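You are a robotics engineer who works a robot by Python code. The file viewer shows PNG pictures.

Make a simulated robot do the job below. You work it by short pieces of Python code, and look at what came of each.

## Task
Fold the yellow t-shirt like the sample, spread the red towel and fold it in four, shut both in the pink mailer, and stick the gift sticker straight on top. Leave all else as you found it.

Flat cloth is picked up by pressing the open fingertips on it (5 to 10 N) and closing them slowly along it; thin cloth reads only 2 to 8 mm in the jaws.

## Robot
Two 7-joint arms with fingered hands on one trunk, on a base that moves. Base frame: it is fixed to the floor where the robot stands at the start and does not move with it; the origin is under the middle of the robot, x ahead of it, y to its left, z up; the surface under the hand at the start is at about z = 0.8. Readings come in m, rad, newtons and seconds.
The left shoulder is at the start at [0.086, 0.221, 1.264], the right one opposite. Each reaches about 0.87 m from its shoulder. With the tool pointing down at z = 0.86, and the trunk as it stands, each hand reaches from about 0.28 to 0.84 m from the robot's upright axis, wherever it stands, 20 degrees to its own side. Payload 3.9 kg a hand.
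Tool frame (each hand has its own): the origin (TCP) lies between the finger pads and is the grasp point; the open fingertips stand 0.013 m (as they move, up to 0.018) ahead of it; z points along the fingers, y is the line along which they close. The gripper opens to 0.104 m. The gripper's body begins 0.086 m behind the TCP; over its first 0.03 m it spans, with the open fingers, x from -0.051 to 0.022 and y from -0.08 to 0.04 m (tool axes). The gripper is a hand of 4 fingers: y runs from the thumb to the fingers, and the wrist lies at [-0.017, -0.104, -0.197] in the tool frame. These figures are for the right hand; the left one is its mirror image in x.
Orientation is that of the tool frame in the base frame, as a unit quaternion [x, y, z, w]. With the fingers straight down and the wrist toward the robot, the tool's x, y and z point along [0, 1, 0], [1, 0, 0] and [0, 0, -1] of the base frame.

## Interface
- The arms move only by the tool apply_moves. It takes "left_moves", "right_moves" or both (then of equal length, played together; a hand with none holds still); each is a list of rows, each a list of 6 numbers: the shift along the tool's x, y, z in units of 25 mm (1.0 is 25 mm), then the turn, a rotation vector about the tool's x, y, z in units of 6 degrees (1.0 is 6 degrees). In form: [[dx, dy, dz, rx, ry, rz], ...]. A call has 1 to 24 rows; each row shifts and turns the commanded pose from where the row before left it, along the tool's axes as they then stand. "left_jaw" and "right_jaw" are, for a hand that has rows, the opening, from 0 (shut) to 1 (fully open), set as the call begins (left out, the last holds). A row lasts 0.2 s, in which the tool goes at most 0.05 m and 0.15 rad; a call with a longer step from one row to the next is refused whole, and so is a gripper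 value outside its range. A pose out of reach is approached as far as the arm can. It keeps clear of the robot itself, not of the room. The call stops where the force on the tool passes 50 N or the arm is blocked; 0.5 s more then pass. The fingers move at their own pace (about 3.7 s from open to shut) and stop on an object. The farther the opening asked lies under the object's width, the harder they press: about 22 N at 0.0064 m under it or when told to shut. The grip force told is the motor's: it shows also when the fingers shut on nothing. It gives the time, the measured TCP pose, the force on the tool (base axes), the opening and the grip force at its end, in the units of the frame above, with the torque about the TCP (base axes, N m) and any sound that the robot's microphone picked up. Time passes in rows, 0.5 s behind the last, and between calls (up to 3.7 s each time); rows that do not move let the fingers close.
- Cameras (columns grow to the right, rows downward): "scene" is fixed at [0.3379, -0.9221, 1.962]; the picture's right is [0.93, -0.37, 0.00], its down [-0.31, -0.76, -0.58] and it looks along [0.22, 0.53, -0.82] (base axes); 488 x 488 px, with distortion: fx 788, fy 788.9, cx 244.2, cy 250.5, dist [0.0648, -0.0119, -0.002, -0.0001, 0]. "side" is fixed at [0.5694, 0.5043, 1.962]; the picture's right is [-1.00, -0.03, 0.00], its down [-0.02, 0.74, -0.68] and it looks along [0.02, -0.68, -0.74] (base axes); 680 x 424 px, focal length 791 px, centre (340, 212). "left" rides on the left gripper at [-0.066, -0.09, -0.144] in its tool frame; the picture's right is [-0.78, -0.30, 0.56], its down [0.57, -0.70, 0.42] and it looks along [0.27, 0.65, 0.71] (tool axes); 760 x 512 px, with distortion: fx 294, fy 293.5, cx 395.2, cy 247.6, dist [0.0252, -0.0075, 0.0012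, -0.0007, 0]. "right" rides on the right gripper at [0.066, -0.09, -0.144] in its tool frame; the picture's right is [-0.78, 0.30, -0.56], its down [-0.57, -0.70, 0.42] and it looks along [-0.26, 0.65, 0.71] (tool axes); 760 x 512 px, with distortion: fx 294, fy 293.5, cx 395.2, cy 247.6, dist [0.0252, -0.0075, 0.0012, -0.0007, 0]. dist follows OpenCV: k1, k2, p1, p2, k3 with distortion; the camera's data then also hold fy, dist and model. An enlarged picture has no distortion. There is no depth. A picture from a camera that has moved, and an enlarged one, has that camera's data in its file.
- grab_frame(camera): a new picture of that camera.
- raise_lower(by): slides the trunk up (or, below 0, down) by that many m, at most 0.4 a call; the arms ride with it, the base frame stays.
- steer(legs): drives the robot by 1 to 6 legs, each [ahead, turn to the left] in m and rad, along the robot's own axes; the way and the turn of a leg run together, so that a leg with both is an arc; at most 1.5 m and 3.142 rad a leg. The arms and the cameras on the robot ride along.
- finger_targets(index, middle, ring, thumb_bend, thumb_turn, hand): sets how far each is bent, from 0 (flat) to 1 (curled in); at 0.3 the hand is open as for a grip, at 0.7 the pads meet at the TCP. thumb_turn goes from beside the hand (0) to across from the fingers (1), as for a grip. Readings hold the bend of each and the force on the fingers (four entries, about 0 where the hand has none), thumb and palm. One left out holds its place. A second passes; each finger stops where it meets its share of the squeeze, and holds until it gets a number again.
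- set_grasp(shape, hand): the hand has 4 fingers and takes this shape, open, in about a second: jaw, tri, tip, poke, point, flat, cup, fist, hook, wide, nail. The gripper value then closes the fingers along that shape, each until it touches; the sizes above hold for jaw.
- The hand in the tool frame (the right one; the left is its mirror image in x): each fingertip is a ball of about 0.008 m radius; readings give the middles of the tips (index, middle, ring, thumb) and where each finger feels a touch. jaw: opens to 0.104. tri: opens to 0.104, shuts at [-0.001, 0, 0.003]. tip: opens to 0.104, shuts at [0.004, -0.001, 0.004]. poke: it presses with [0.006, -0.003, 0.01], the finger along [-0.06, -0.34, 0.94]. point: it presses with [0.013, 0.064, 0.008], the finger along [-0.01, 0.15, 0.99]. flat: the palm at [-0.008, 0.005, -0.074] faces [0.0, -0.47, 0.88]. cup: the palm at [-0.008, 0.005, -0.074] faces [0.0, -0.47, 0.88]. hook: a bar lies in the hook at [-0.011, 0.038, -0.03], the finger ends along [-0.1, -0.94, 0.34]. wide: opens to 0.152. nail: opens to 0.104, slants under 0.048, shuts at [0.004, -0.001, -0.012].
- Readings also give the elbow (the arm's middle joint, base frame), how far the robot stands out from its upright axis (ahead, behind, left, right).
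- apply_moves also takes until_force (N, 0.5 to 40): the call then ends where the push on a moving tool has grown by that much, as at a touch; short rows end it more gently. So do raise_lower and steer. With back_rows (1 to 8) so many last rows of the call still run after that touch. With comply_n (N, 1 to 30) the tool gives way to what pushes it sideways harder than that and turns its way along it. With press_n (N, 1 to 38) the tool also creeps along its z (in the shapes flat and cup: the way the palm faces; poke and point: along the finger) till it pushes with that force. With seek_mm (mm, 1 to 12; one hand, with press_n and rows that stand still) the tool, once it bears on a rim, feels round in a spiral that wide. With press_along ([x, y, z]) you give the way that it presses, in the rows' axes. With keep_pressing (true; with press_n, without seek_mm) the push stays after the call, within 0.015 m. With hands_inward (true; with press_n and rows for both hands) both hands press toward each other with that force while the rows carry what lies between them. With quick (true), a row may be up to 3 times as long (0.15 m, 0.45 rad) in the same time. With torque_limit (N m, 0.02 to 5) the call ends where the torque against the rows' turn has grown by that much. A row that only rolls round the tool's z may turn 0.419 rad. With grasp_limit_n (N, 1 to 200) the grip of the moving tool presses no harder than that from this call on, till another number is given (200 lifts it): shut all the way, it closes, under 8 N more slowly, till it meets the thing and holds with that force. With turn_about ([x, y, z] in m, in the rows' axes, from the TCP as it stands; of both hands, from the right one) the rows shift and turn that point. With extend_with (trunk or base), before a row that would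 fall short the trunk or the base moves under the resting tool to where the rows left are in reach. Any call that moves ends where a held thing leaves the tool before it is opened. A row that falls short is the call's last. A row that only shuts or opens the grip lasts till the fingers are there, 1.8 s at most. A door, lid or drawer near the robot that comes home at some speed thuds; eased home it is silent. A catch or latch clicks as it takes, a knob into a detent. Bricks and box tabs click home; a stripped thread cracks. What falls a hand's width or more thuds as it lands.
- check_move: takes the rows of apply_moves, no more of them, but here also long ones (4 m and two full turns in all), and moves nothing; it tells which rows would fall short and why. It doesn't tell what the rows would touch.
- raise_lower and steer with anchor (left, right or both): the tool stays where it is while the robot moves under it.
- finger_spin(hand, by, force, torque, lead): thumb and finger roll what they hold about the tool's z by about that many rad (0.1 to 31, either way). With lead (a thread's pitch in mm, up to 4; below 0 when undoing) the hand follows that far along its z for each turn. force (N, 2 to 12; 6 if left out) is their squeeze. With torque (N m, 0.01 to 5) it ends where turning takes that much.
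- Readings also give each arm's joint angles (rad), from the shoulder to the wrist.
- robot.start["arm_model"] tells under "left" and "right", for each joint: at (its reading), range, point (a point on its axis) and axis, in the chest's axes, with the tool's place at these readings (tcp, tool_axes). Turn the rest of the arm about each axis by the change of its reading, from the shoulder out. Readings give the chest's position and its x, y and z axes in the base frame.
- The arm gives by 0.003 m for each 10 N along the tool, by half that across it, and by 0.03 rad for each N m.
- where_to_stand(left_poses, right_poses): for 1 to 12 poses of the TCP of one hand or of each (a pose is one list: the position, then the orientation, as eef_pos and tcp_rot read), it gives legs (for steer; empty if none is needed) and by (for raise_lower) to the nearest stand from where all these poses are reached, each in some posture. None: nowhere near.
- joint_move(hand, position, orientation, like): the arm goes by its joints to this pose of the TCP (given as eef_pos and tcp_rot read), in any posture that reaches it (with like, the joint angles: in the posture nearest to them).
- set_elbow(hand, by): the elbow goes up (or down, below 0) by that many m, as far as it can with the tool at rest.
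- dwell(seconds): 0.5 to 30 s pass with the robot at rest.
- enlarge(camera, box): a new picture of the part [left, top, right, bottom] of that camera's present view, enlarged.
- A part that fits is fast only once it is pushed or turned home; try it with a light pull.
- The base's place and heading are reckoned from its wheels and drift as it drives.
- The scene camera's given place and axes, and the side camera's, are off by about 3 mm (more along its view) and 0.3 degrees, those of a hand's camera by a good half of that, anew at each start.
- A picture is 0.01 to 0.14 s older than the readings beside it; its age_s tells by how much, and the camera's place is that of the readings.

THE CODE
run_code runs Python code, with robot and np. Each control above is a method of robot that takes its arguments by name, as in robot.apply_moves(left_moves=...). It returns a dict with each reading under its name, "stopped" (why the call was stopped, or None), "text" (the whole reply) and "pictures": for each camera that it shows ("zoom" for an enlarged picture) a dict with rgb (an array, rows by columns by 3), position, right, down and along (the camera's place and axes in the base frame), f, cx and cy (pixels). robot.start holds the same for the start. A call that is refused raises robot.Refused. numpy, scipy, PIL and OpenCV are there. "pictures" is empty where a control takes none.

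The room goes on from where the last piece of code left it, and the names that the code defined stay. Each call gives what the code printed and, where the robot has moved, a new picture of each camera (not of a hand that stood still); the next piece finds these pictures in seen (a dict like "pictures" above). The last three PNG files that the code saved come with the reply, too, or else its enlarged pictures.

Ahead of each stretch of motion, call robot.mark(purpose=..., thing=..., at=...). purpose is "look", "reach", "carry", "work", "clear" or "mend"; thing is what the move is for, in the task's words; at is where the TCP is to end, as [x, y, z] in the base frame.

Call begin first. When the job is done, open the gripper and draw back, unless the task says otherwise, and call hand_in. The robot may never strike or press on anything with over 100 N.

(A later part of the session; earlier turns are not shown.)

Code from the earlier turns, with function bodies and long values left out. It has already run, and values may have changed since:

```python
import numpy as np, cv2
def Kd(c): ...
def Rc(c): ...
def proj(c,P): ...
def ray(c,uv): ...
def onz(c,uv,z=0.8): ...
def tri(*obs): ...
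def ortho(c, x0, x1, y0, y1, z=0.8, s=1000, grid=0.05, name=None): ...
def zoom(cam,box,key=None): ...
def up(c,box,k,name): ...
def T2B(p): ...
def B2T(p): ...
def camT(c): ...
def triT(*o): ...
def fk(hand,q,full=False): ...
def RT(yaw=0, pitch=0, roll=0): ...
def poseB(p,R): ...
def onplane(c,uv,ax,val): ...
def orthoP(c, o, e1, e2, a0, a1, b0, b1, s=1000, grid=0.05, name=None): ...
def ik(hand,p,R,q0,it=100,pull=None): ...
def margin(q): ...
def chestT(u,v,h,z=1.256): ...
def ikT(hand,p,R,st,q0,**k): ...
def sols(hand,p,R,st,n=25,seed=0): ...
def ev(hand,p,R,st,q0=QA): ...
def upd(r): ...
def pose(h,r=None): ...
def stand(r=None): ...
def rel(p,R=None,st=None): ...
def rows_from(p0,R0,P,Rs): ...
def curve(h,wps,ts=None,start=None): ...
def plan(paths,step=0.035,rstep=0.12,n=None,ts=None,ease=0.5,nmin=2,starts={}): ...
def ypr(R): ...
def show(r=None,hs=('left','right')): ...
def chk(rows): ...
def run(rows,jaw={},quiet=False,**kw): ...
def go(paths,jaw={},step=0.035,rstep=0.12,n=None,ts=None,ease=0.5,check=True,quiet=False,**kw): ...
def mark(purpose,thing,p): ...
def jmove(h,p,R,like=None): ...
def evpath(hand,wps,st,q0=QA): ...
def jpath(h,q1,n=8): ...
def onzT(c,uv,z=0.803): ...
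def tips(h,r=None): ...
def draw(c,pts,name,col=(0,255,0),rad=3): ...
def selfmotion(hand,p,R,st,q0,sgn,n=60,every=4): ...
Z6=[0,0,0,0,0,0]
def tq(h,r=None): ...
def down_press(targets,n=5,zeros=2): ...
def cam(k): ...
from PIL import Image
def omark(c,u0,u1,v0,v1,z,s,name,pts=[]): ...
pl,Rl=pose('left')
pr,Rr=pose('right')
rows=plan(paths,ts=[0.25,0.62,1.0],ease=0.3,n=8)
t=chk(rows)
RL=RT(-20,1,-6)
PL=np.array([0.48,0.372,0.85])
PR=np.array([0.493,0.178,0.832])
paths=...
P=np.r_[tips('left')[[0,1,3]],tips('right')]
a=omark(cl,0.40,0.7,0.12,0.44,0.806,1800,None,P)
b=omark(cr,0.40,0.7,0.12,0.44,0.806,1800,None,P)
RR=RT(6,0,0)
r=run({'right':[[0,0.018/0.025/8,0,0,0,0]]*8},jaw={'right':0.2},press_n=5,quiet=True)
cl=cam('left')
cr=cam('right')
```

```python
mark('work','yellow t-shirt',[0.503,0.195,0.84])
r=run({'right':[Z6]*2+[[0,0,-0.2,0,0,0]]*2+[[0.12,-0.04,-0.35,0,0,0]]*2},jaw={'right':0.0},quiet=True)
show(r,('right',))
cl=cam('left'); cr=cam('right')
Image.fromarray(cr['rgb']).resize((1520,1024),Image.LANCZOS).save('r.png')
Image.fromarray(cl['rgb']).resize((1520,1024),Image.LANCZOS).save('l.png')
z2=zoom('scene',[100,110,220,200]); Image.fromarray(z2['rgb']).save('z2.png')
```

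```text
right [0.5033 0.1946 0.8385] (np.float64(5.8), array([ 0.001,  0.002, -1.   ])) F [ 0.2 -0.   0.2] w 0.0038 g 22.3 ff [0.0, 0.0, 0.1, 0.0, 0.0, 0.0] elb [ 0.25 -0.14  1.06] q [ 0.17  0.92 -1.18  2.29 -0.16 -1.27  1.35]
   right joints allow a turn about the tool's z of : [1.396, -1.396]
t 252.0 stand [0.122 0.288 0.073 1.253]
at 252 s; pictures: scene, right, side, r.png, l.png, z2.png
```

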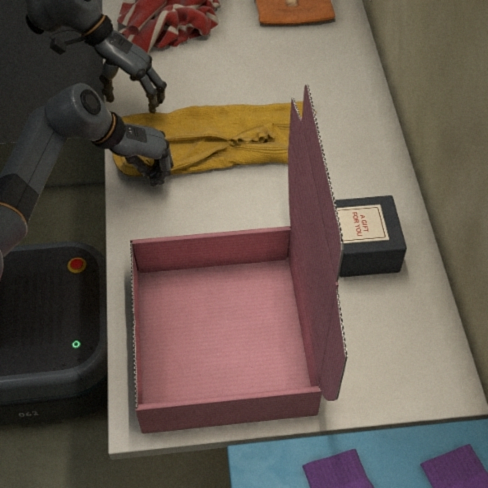

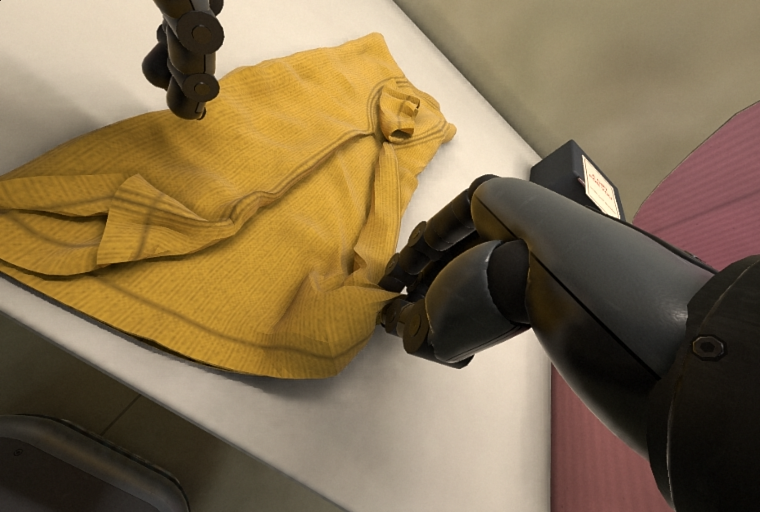

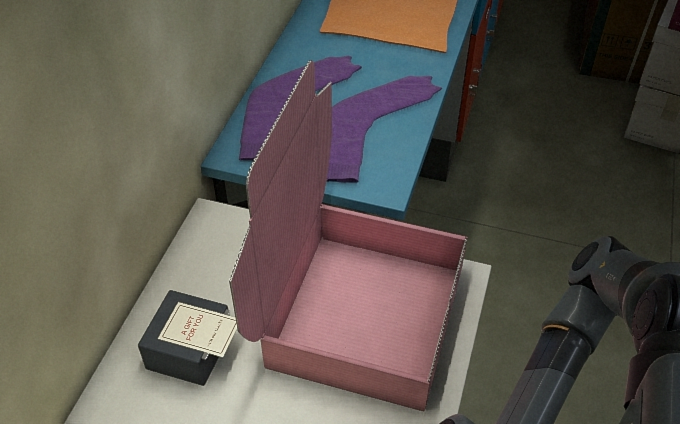

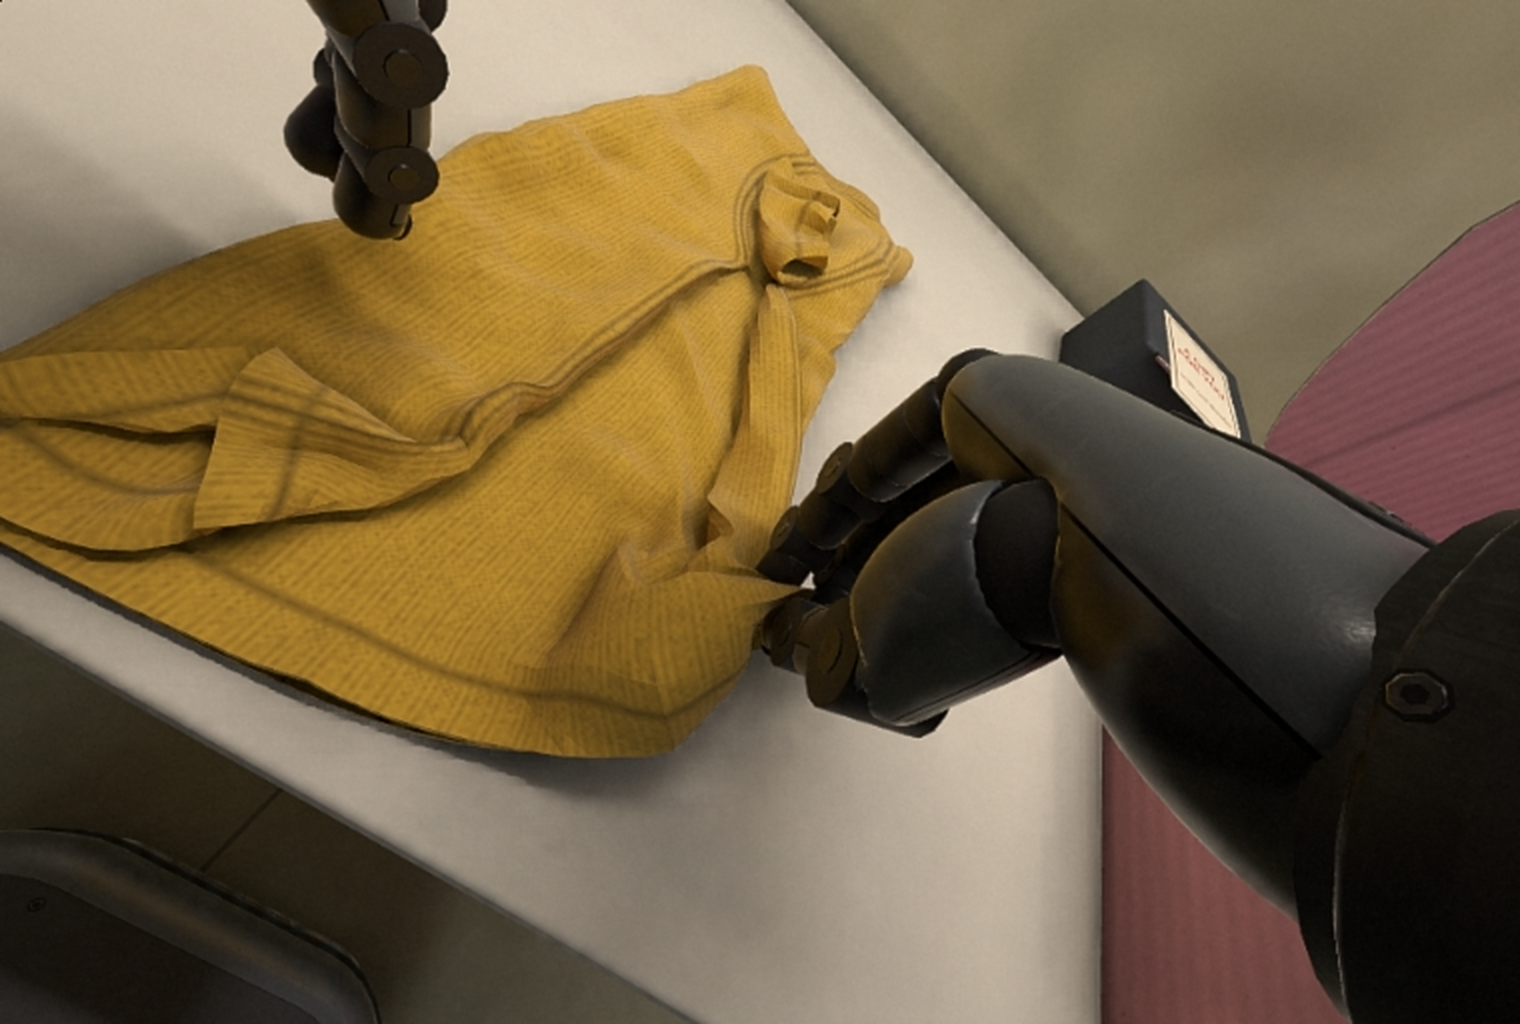

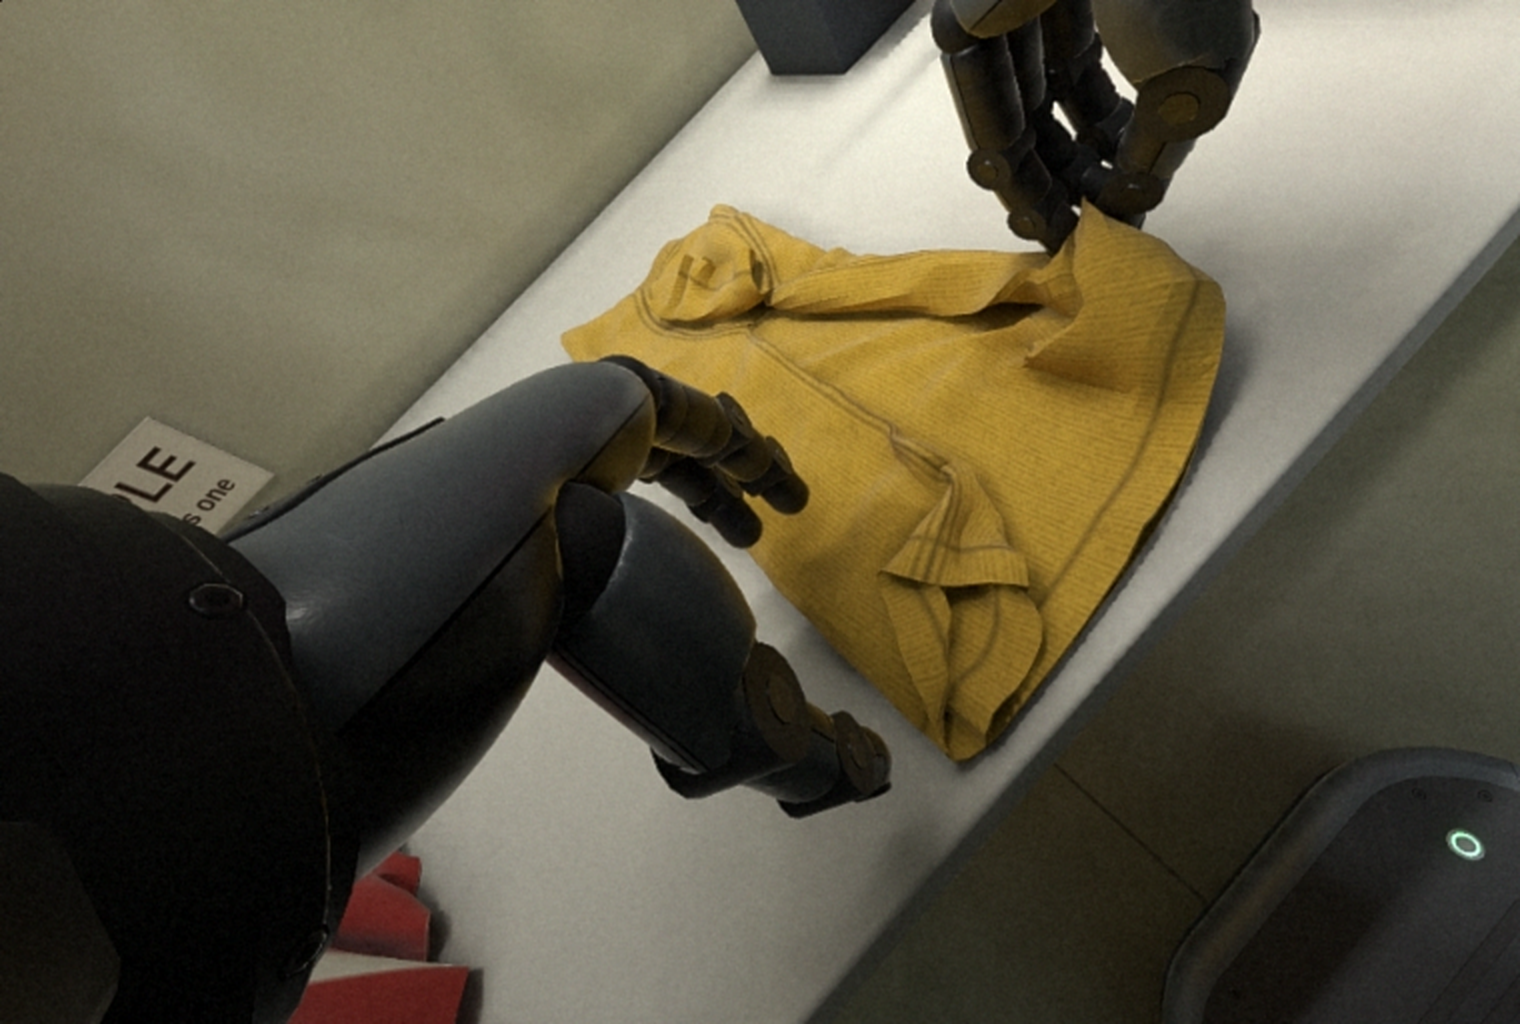

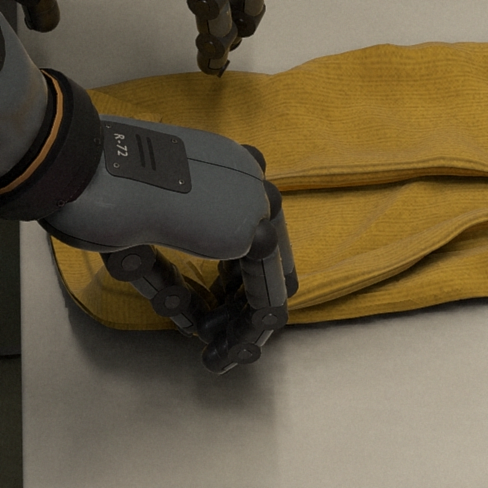

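```python
mark('work','yellow t-shirt',[0.497,0.266,0.82])
r=go({'right':[([0.502,0.215,0.856],RT(11,0,0)),([0.499,0.250,0.846],RT(20,0,0)),([0.497,0.266,0.822],RT(26,0,0))]},n=7,ease=0.3)
cl=cam('left'); cr=cam('right')
Image.fromarray(cr['rgb']).resize((1520,1024),Image.LANCZOS).save('r.png')
Image.fromarray(cl['rgb']).resize((1520,1024),Image.LANCZOS).save('l.png')
z2=zoom('scene',[100,100,220,200]); Image.fromarray(z2['rgb']).save('z2.png')
```

```text
left [0.4804 0.3721 0.8498] (np.float64(-20.0), array([-0.018, -0.104, -0.994])) F [ 0.1 -0.2  0. ] w 0.0712 g 0.1 ff [0.0, 0.0, 0.0, 0.1, 0.1, 0.0] elb [0.29 0.76 1.14] q [ 0.44  1.17 -1.45  2.37 -0.12 -0.95  1.46]
right [0.4966 0.2657 0.8219] (np.float64(26.0), array([-0.003, -0.003, -1.   ])) F [ 0.  -0.9  1.6] w 0.0008 g 21.9 ff [0.0, 0.0, 0.0, 0.0, 0.0, 0.0] elb [ 0.29 -0.12  1.05] q [ 0.31  0.82 -1.3   2.19 -0.08 -1.12  1.11]
   right joints allow a turn about the tool's z of : [0.873, -1.222]
t 253.9 stand [0.122 0.288 0.073 1.254]
at 254 s; pictures: scene, right, side, r.png, l.png, z2.png
```

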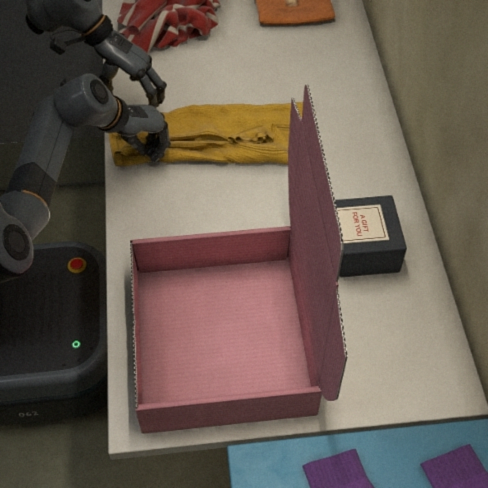

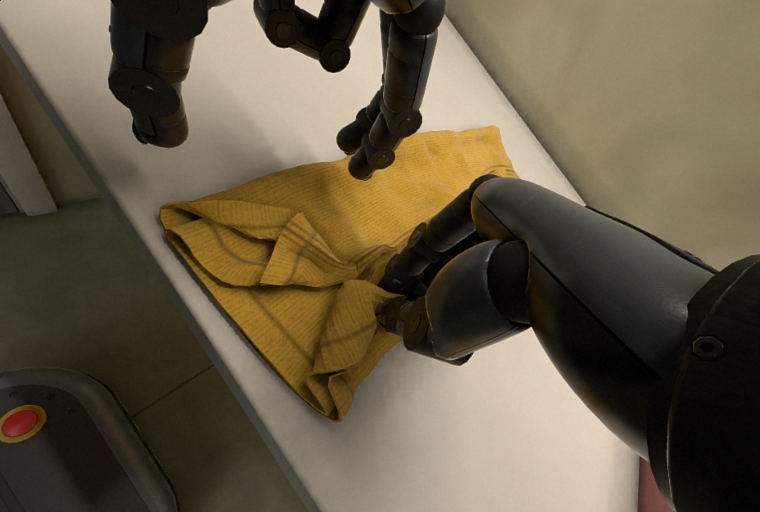

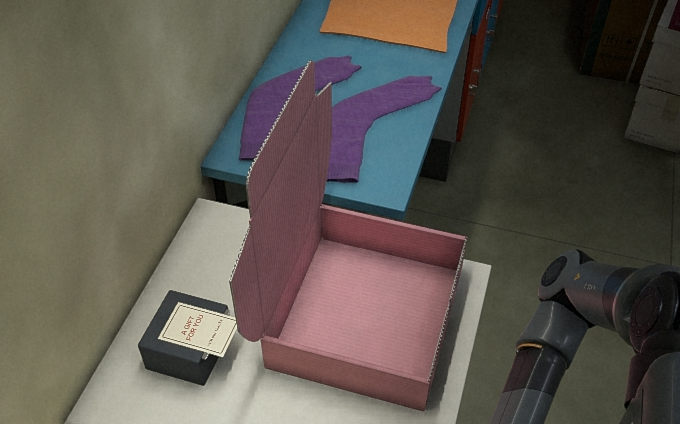

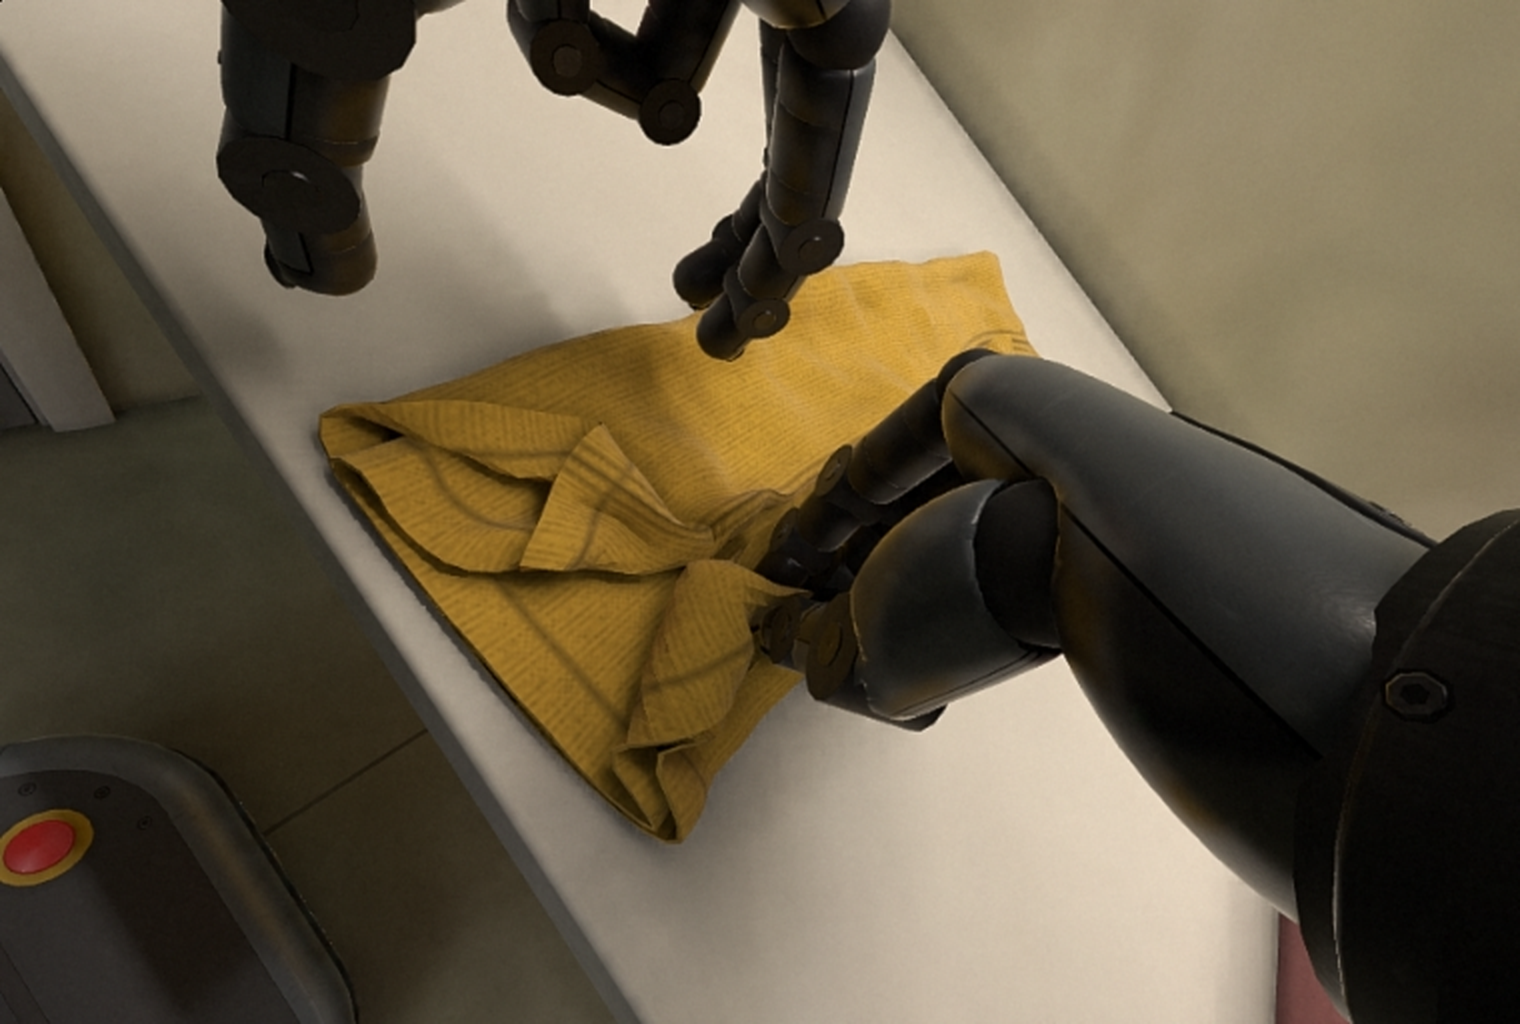

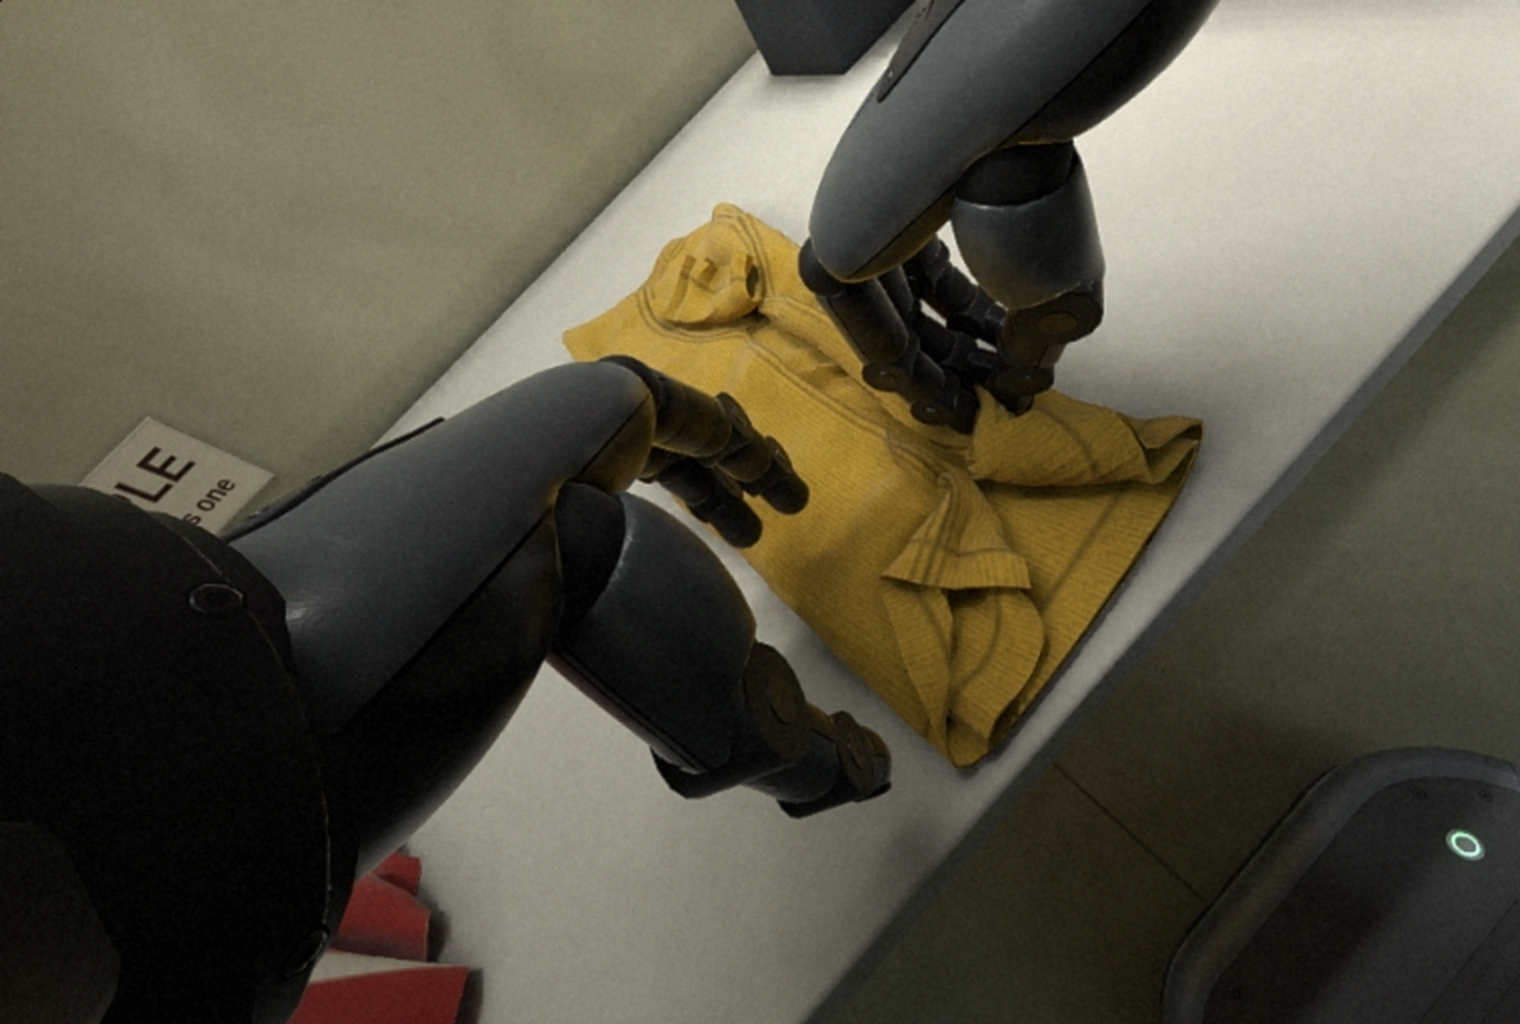

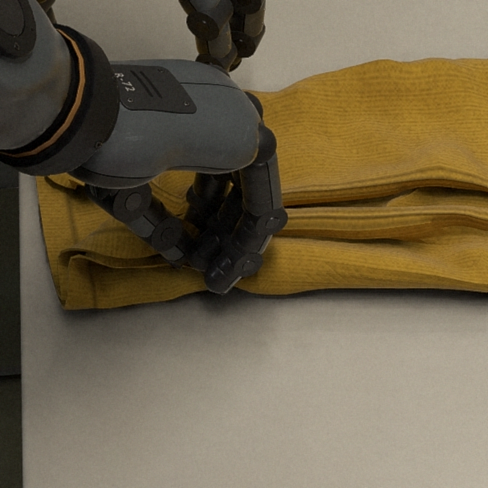

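```python
P=np.r_[tips('left')[[0,1,3]],tips('right')]; print(P.round(3))
zs=zoom('scene',[90,70,270,220])
a=omark(cl,0.40,0.7,0.16,0.42,0.806,1800,None,P); b=omark(cr,0.40,0.7,0.16,0.42,0.806,1800,None,P); c=omark(zs,0.40,0.7,0.16,0.42,0.806,1800,None,P)
Image.fromarray(np.hstack([a,b,c])).save('o2.png')
```

```text
[[0.519 0.347 0.848]
 [0.526 0.367 0.846]
 [0.437 0.388 0.848]
 [0.502 0.277 0.818]
 [0.505 0.258 0.82 ]
 [0.513 0.24  0.822]
 [0.493 0.263 0.821]]
at 254 s; pictures: o2.png
```

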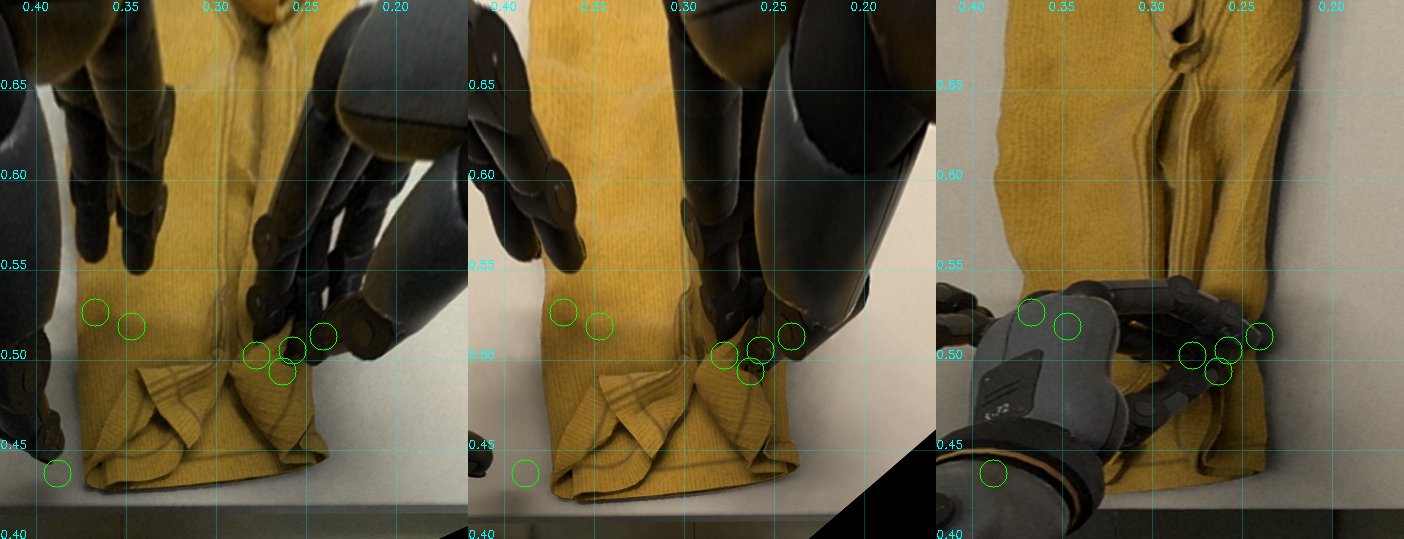

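```python
RL=RT(-20,2.5,-8); RR=RT(20,2.5,8)
PL=np.array([0.472,0.349,0.828]); PR=np.array([0.483,0.259,0.828])
mark('reach','yellow t-shirt',PR)
pr,Rr=pose('right'); pl,Rl=pose('left')
paths={'left':[(pl+[-0.003,-0.008,-0.004],RL),(PL,RL)],'right':[(pr+[-0.007,-0.003,0.002],RT(23,1,4)),(PR,RR)]}
r=go(paths,jaw={'left':0.56,'right':0.56},n=9,ts=[0.5,1.0],ease=0.2)
cl=cam('left'); cr=cam('right')
P=np.r_[tips('left')[[0,1,3]],tips('right')]; print(P.round(3))
zs=zoom('scene',[90,70,270,220])
a=omark(cl,0.40,0.7,0.16,0.42,0.806,1800,None,P); b=omark(cr,0.40,0.7,0.16,0.42,0.806,1800,None,P); c=omark(zs,0.40,0.7,0.16,0.42,0.806,1800,None,P)
Image.fromarray(np.hstack([a,b,c])).save('o2.png')
```

```text
left [0.4727 0.3486 0.8276] (np.float64(-20.0), array([-0.009, -0.144, -0.99 ])) F [ 0.1 -0.2  0. ] w 0.0572 g 0.0 ff [0.1, 0.1, 0.0, 0.0, 0.0, 0.0] elb [0.29 0.75 1.11] q [ 0.39  1.07 -1.46  2.29 -0.22 -0.93  1.5 ]
right [0.4835 0.259  0.8274] (np.float64(19.9), array([-0.008,  0.15 , -0.989])) F [ 0.3 -0.   0.2] w 0.0595 g 0.1 ff [0.0, 0.0, 0.1, 0.0, 0.1, 0.0] elb [ 0.25 -0.14  1.06] q [ 0.18  0.89 -1.24  2.24 -0.17 -1.    1.26]
   left joints allow a turn about the tool's z of : [4.363, -1.047]
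   right joints allow a turn about the tool's z of : [0.873, -4.014]
t 256.3 stand [0.122 0.288 0.073 1.254]
[[0.504 0.327 0.827]
 [0.511 0.345 0.824]
 [0.437 0.361 0.823]
 [0.515 0.282 0.827]
 [0.521 0.262 0.823]
 [0.529 0.241 0.824]
 [0.448 0.247 0.824]]
at 256 s; pictures: scene, right, left, side, o2.png
```

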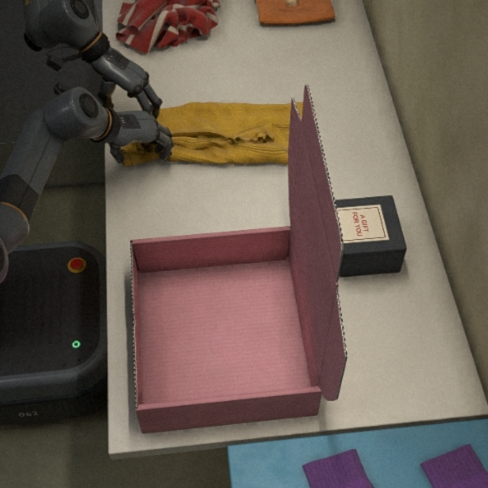

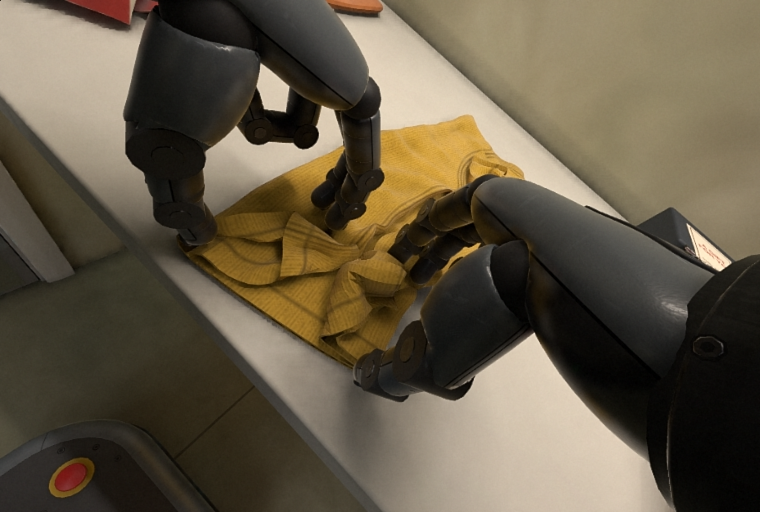

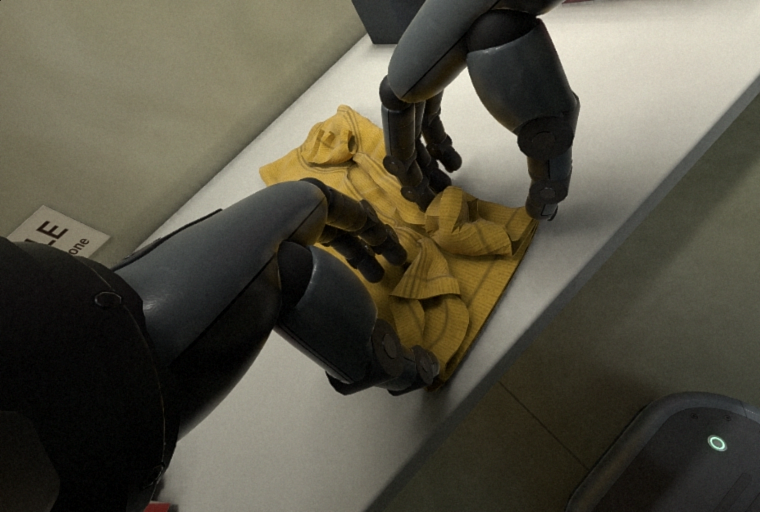

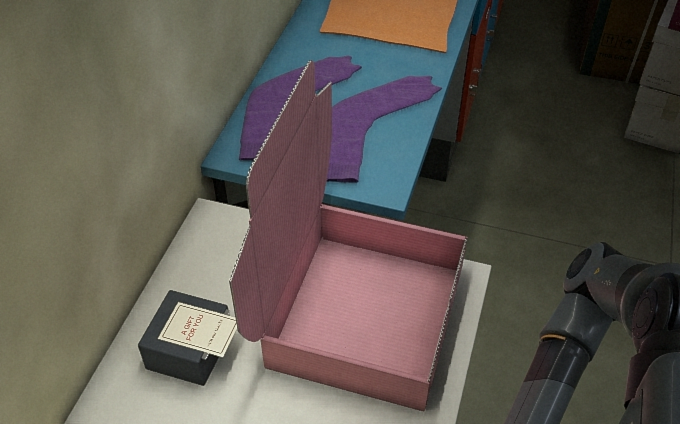

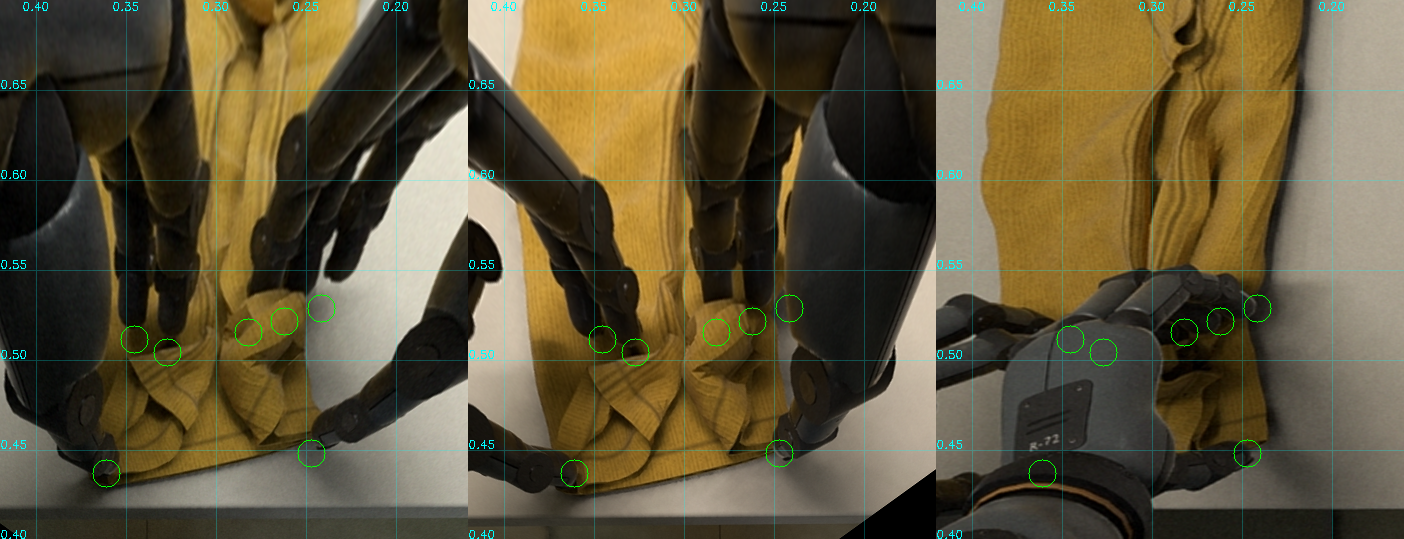

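```python
mark('reach','yellow t-shirt',[0.50,0.268,0.814])
r=down_press({'left':([0.473,0.351,0.815],RL),'right':([0.492,0.263,0.815],RR)},n=5.5,zeros=2)
print(pose('left')[0],pose('right')[0],tq('left'),tq('right'))
row=[0,0.012/0.025/7,0,0,0,0]
r=run({'left':[row]*7,'right':[row]*7},jaw={'left':0.18,'right':0.18},press_n=5.5,quiet=True)
show(r); 
cl=cam('left'); cr=cam('right')
P=np.r_[tips('left')[[0,1,3]],tips('right')]; print(P.round(3))
Image.fromarray(cr['rgb']).resize((1520,1024),Image.LANCZOS).save('r.png')
Image.fromarray(cl['rgb']).resize((1520,1024),Image.LANCZOS).save('l.png')
```

```text
[0.4728 0.3494 0.8151] [0.4909 0.2641 0.8155] (array([-0.68,  0.92, -8.45]), array([-0.029,  0.032, -0.015])) (array([ 0.69, -1.08, -6.43]), array([-0.138,  0.061, -0.066]))
left [0.4837 0.346  0.8147] (np.float64(-19.9), array([-0.006, -0.147, -0.989])) F [-0.  -0.2  5.7] w 0.0123 g 2.4 ff [0.0, 0.0, 0.0, 0.1, 0.1, 0.0] elb [0.29 0.74 1.1 ] q [ 0.39  1.03 -1.45  2.22 -0.21 -0.9   1.49]
right [0.5019 0.2685 0.8165] (np.float64(20.2), array([-0.001,  0.144, -0.99 ])) F [-1.  -0.1  6.4] w 0.0158 g 3.0 ff [0.1, 0.1, 0.0, 0.1, 0.0, 0.0] elb [ 0.27 -0.12  1.05] q [ 0.22  0.83 -1.24  2.16 -0.14 -0.98  1.24]
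   left joints allow a turn about the tool's z of : [4.538, -0.873]
   right joints allow a turn about the tool's z of : [0.873, -4.014]
t 259.6 stand [0.122 0.288 0.073 1.254]
[[0.492 0.334 0.814]
 [0.497 0.353 0.811]
 [0.472 0.348 0.811]
 [0.511 0.281 0.816]
 [0.519 0.264 0.813]
 [0.522 0.244 0.813]
 [0.489 0.263 0.814]]
at 260 s; pictures: scene, right, left, side, r.png, l.png
```

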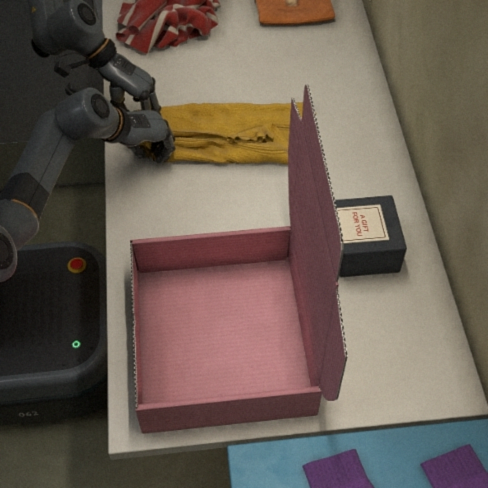

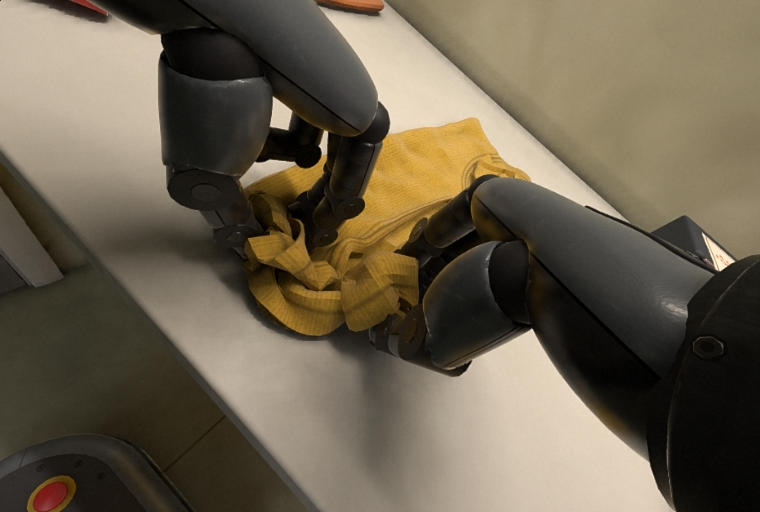

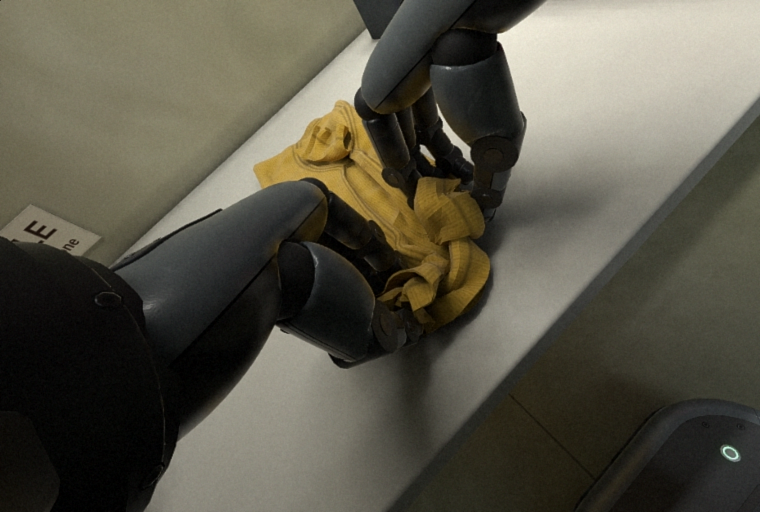

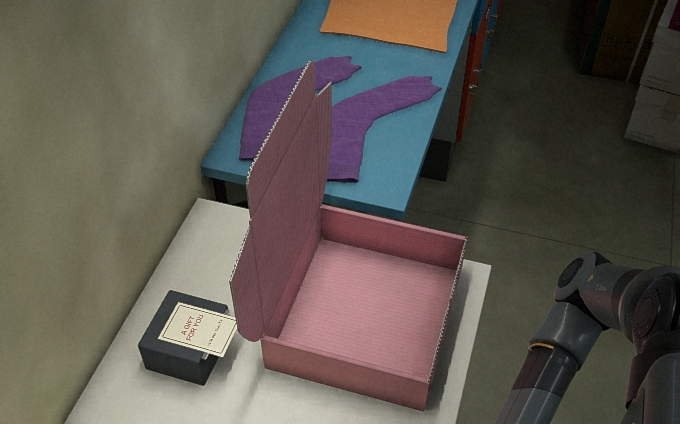

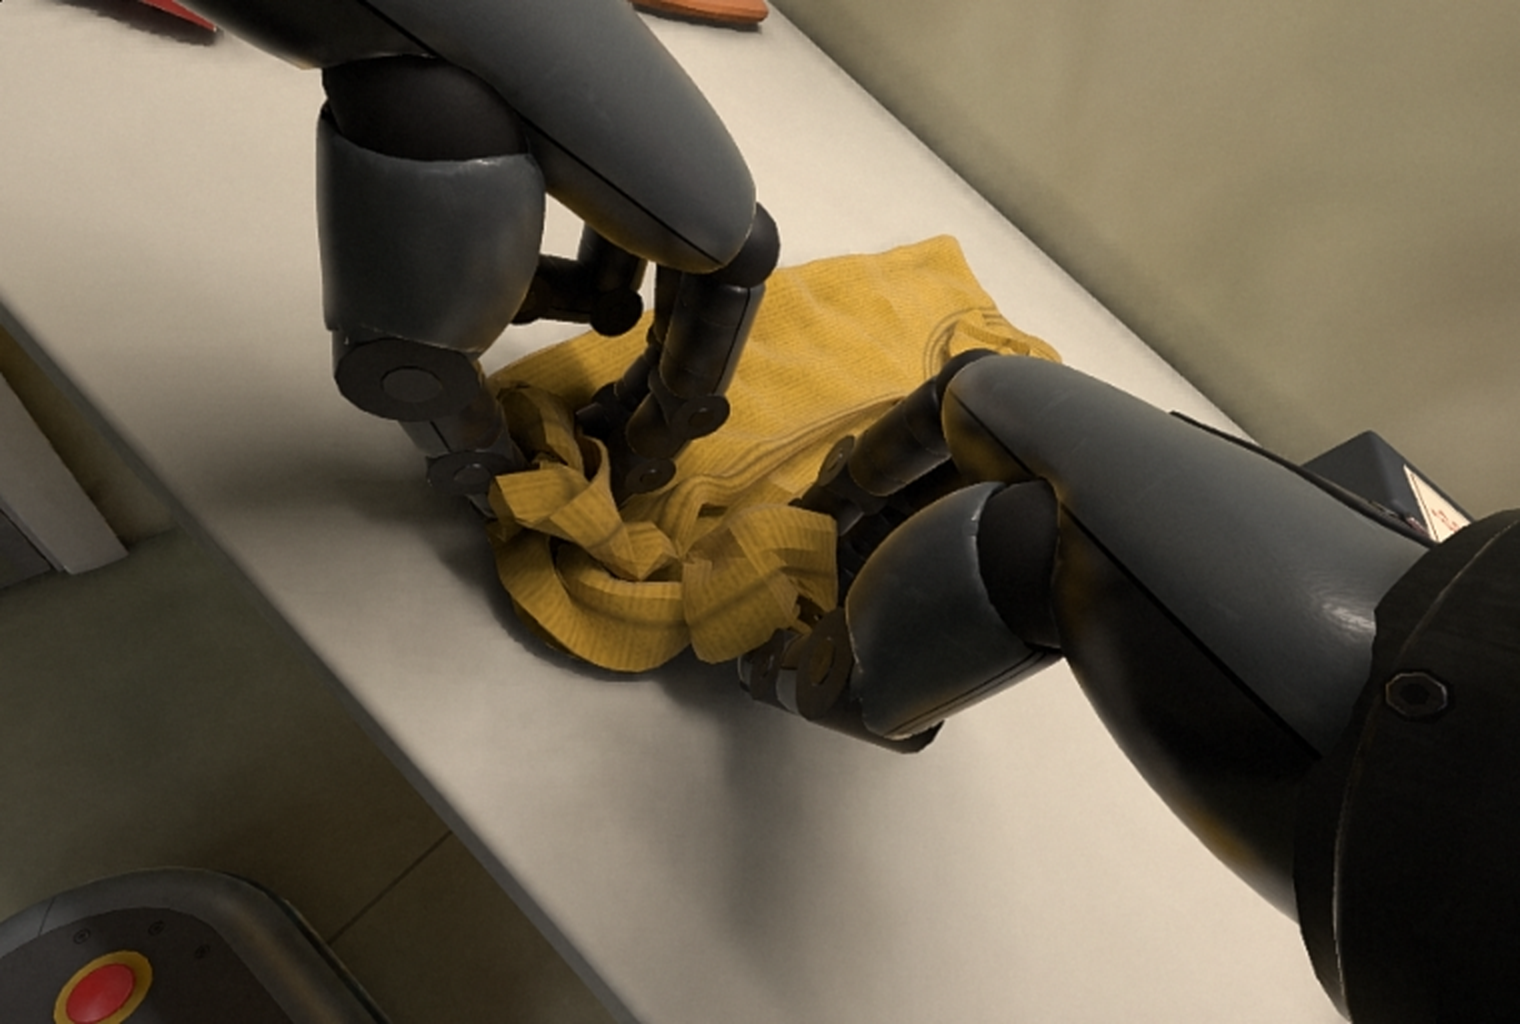

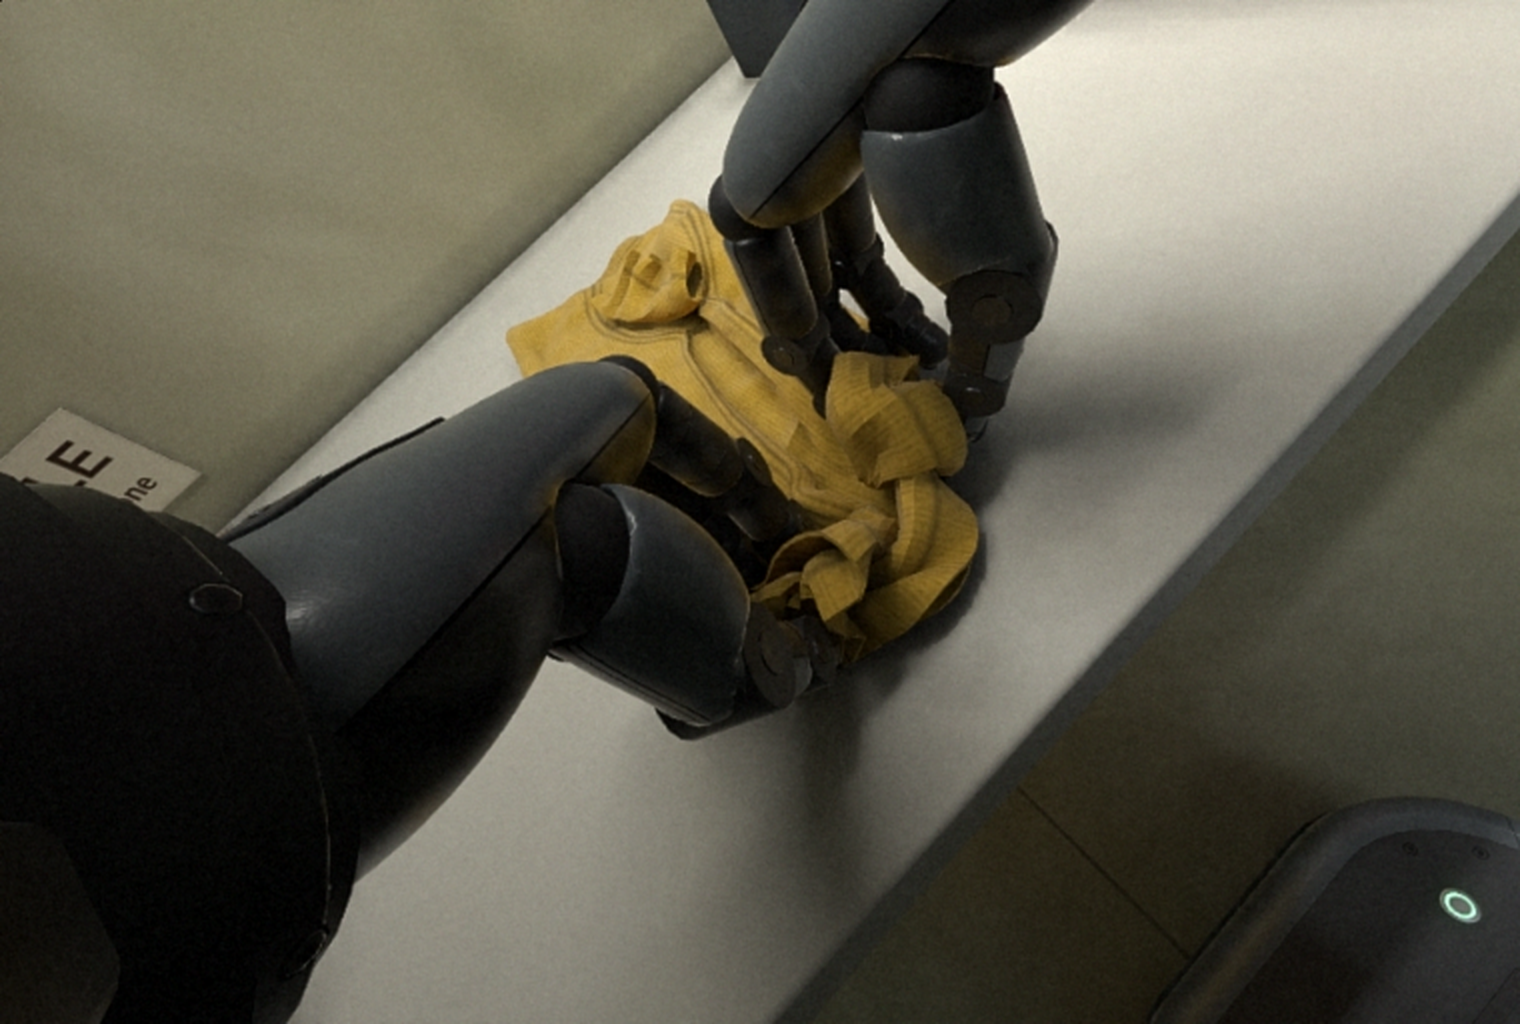

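```python
mark('work','yellow t-shirt',[0.75,0.343,0.835])
pl,Rl=pose('left'); pr,Rr=pose('right')
rows=plan({'left':[(pl+[0,0,0.01],Rl),([0.497,0.356,0.853],Rl)],'right':[(pr+[0,0,0.01],Rr),([0.512,0.256,0.853],Rr)]},n=5,ts=[0.4,1.0],ease=0.2)
rows={h:[Z6]*2+v for h,v in rows.items()}
r=run(rows,jaw={'left':0.0,'right':0.0})
cl=cam('left'); cr=cam('right')
Image.fromarray(cr['rgb']).resize((1140,768),Image.LANCZOS).save('r.png')
Image.fromarray(cl['rgb']).resize((1140,768),Image.LANCZOS).save('l.png')
z2=zoom('scene',[95,80,245,200]); Image.fromarray(z2['rgb']).save('z2.png')
```

```text
left [0.4977 0.3554 0.8503] (np.float64(-20.0), array([-0.007, -0.148, -0.989])) F [ 1.1 -3.9  0.1] w 0.0042 g 21.0 ff [0.0, 0.0, 0.0, 0.1, 0.1, 0.0] elb [0.3  0.75 1.12] q [ 0.44  1.11 -1.4   2.32 -0.09 -0.92  1.45]
right [0.5124 0.257  0.8506] (np.float64(20.2), array([-0.005,  0.144, -0.99 ])) F [-0.9  3.6  0.3] w 0.0084 g 22.3 ff [0.0, 0.0, 0.0, 0.0, 0.0, 0.1] elb [ 0.27 -0.14  1.06] q [ 0.25  0.89 -1.19  2.26 -0.04 -1.03  1.21]
   left joints allow a turn about the tool's z of : [4.189, -1.047]
   right joints allow a turn about the tool's z of : [1.047, -1.047]
t 262.5 stand [0.122 0.288 0.073 1.254]
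at 263 s; pictures: scene, right, left, side, r.png, l.png, z2.png
```

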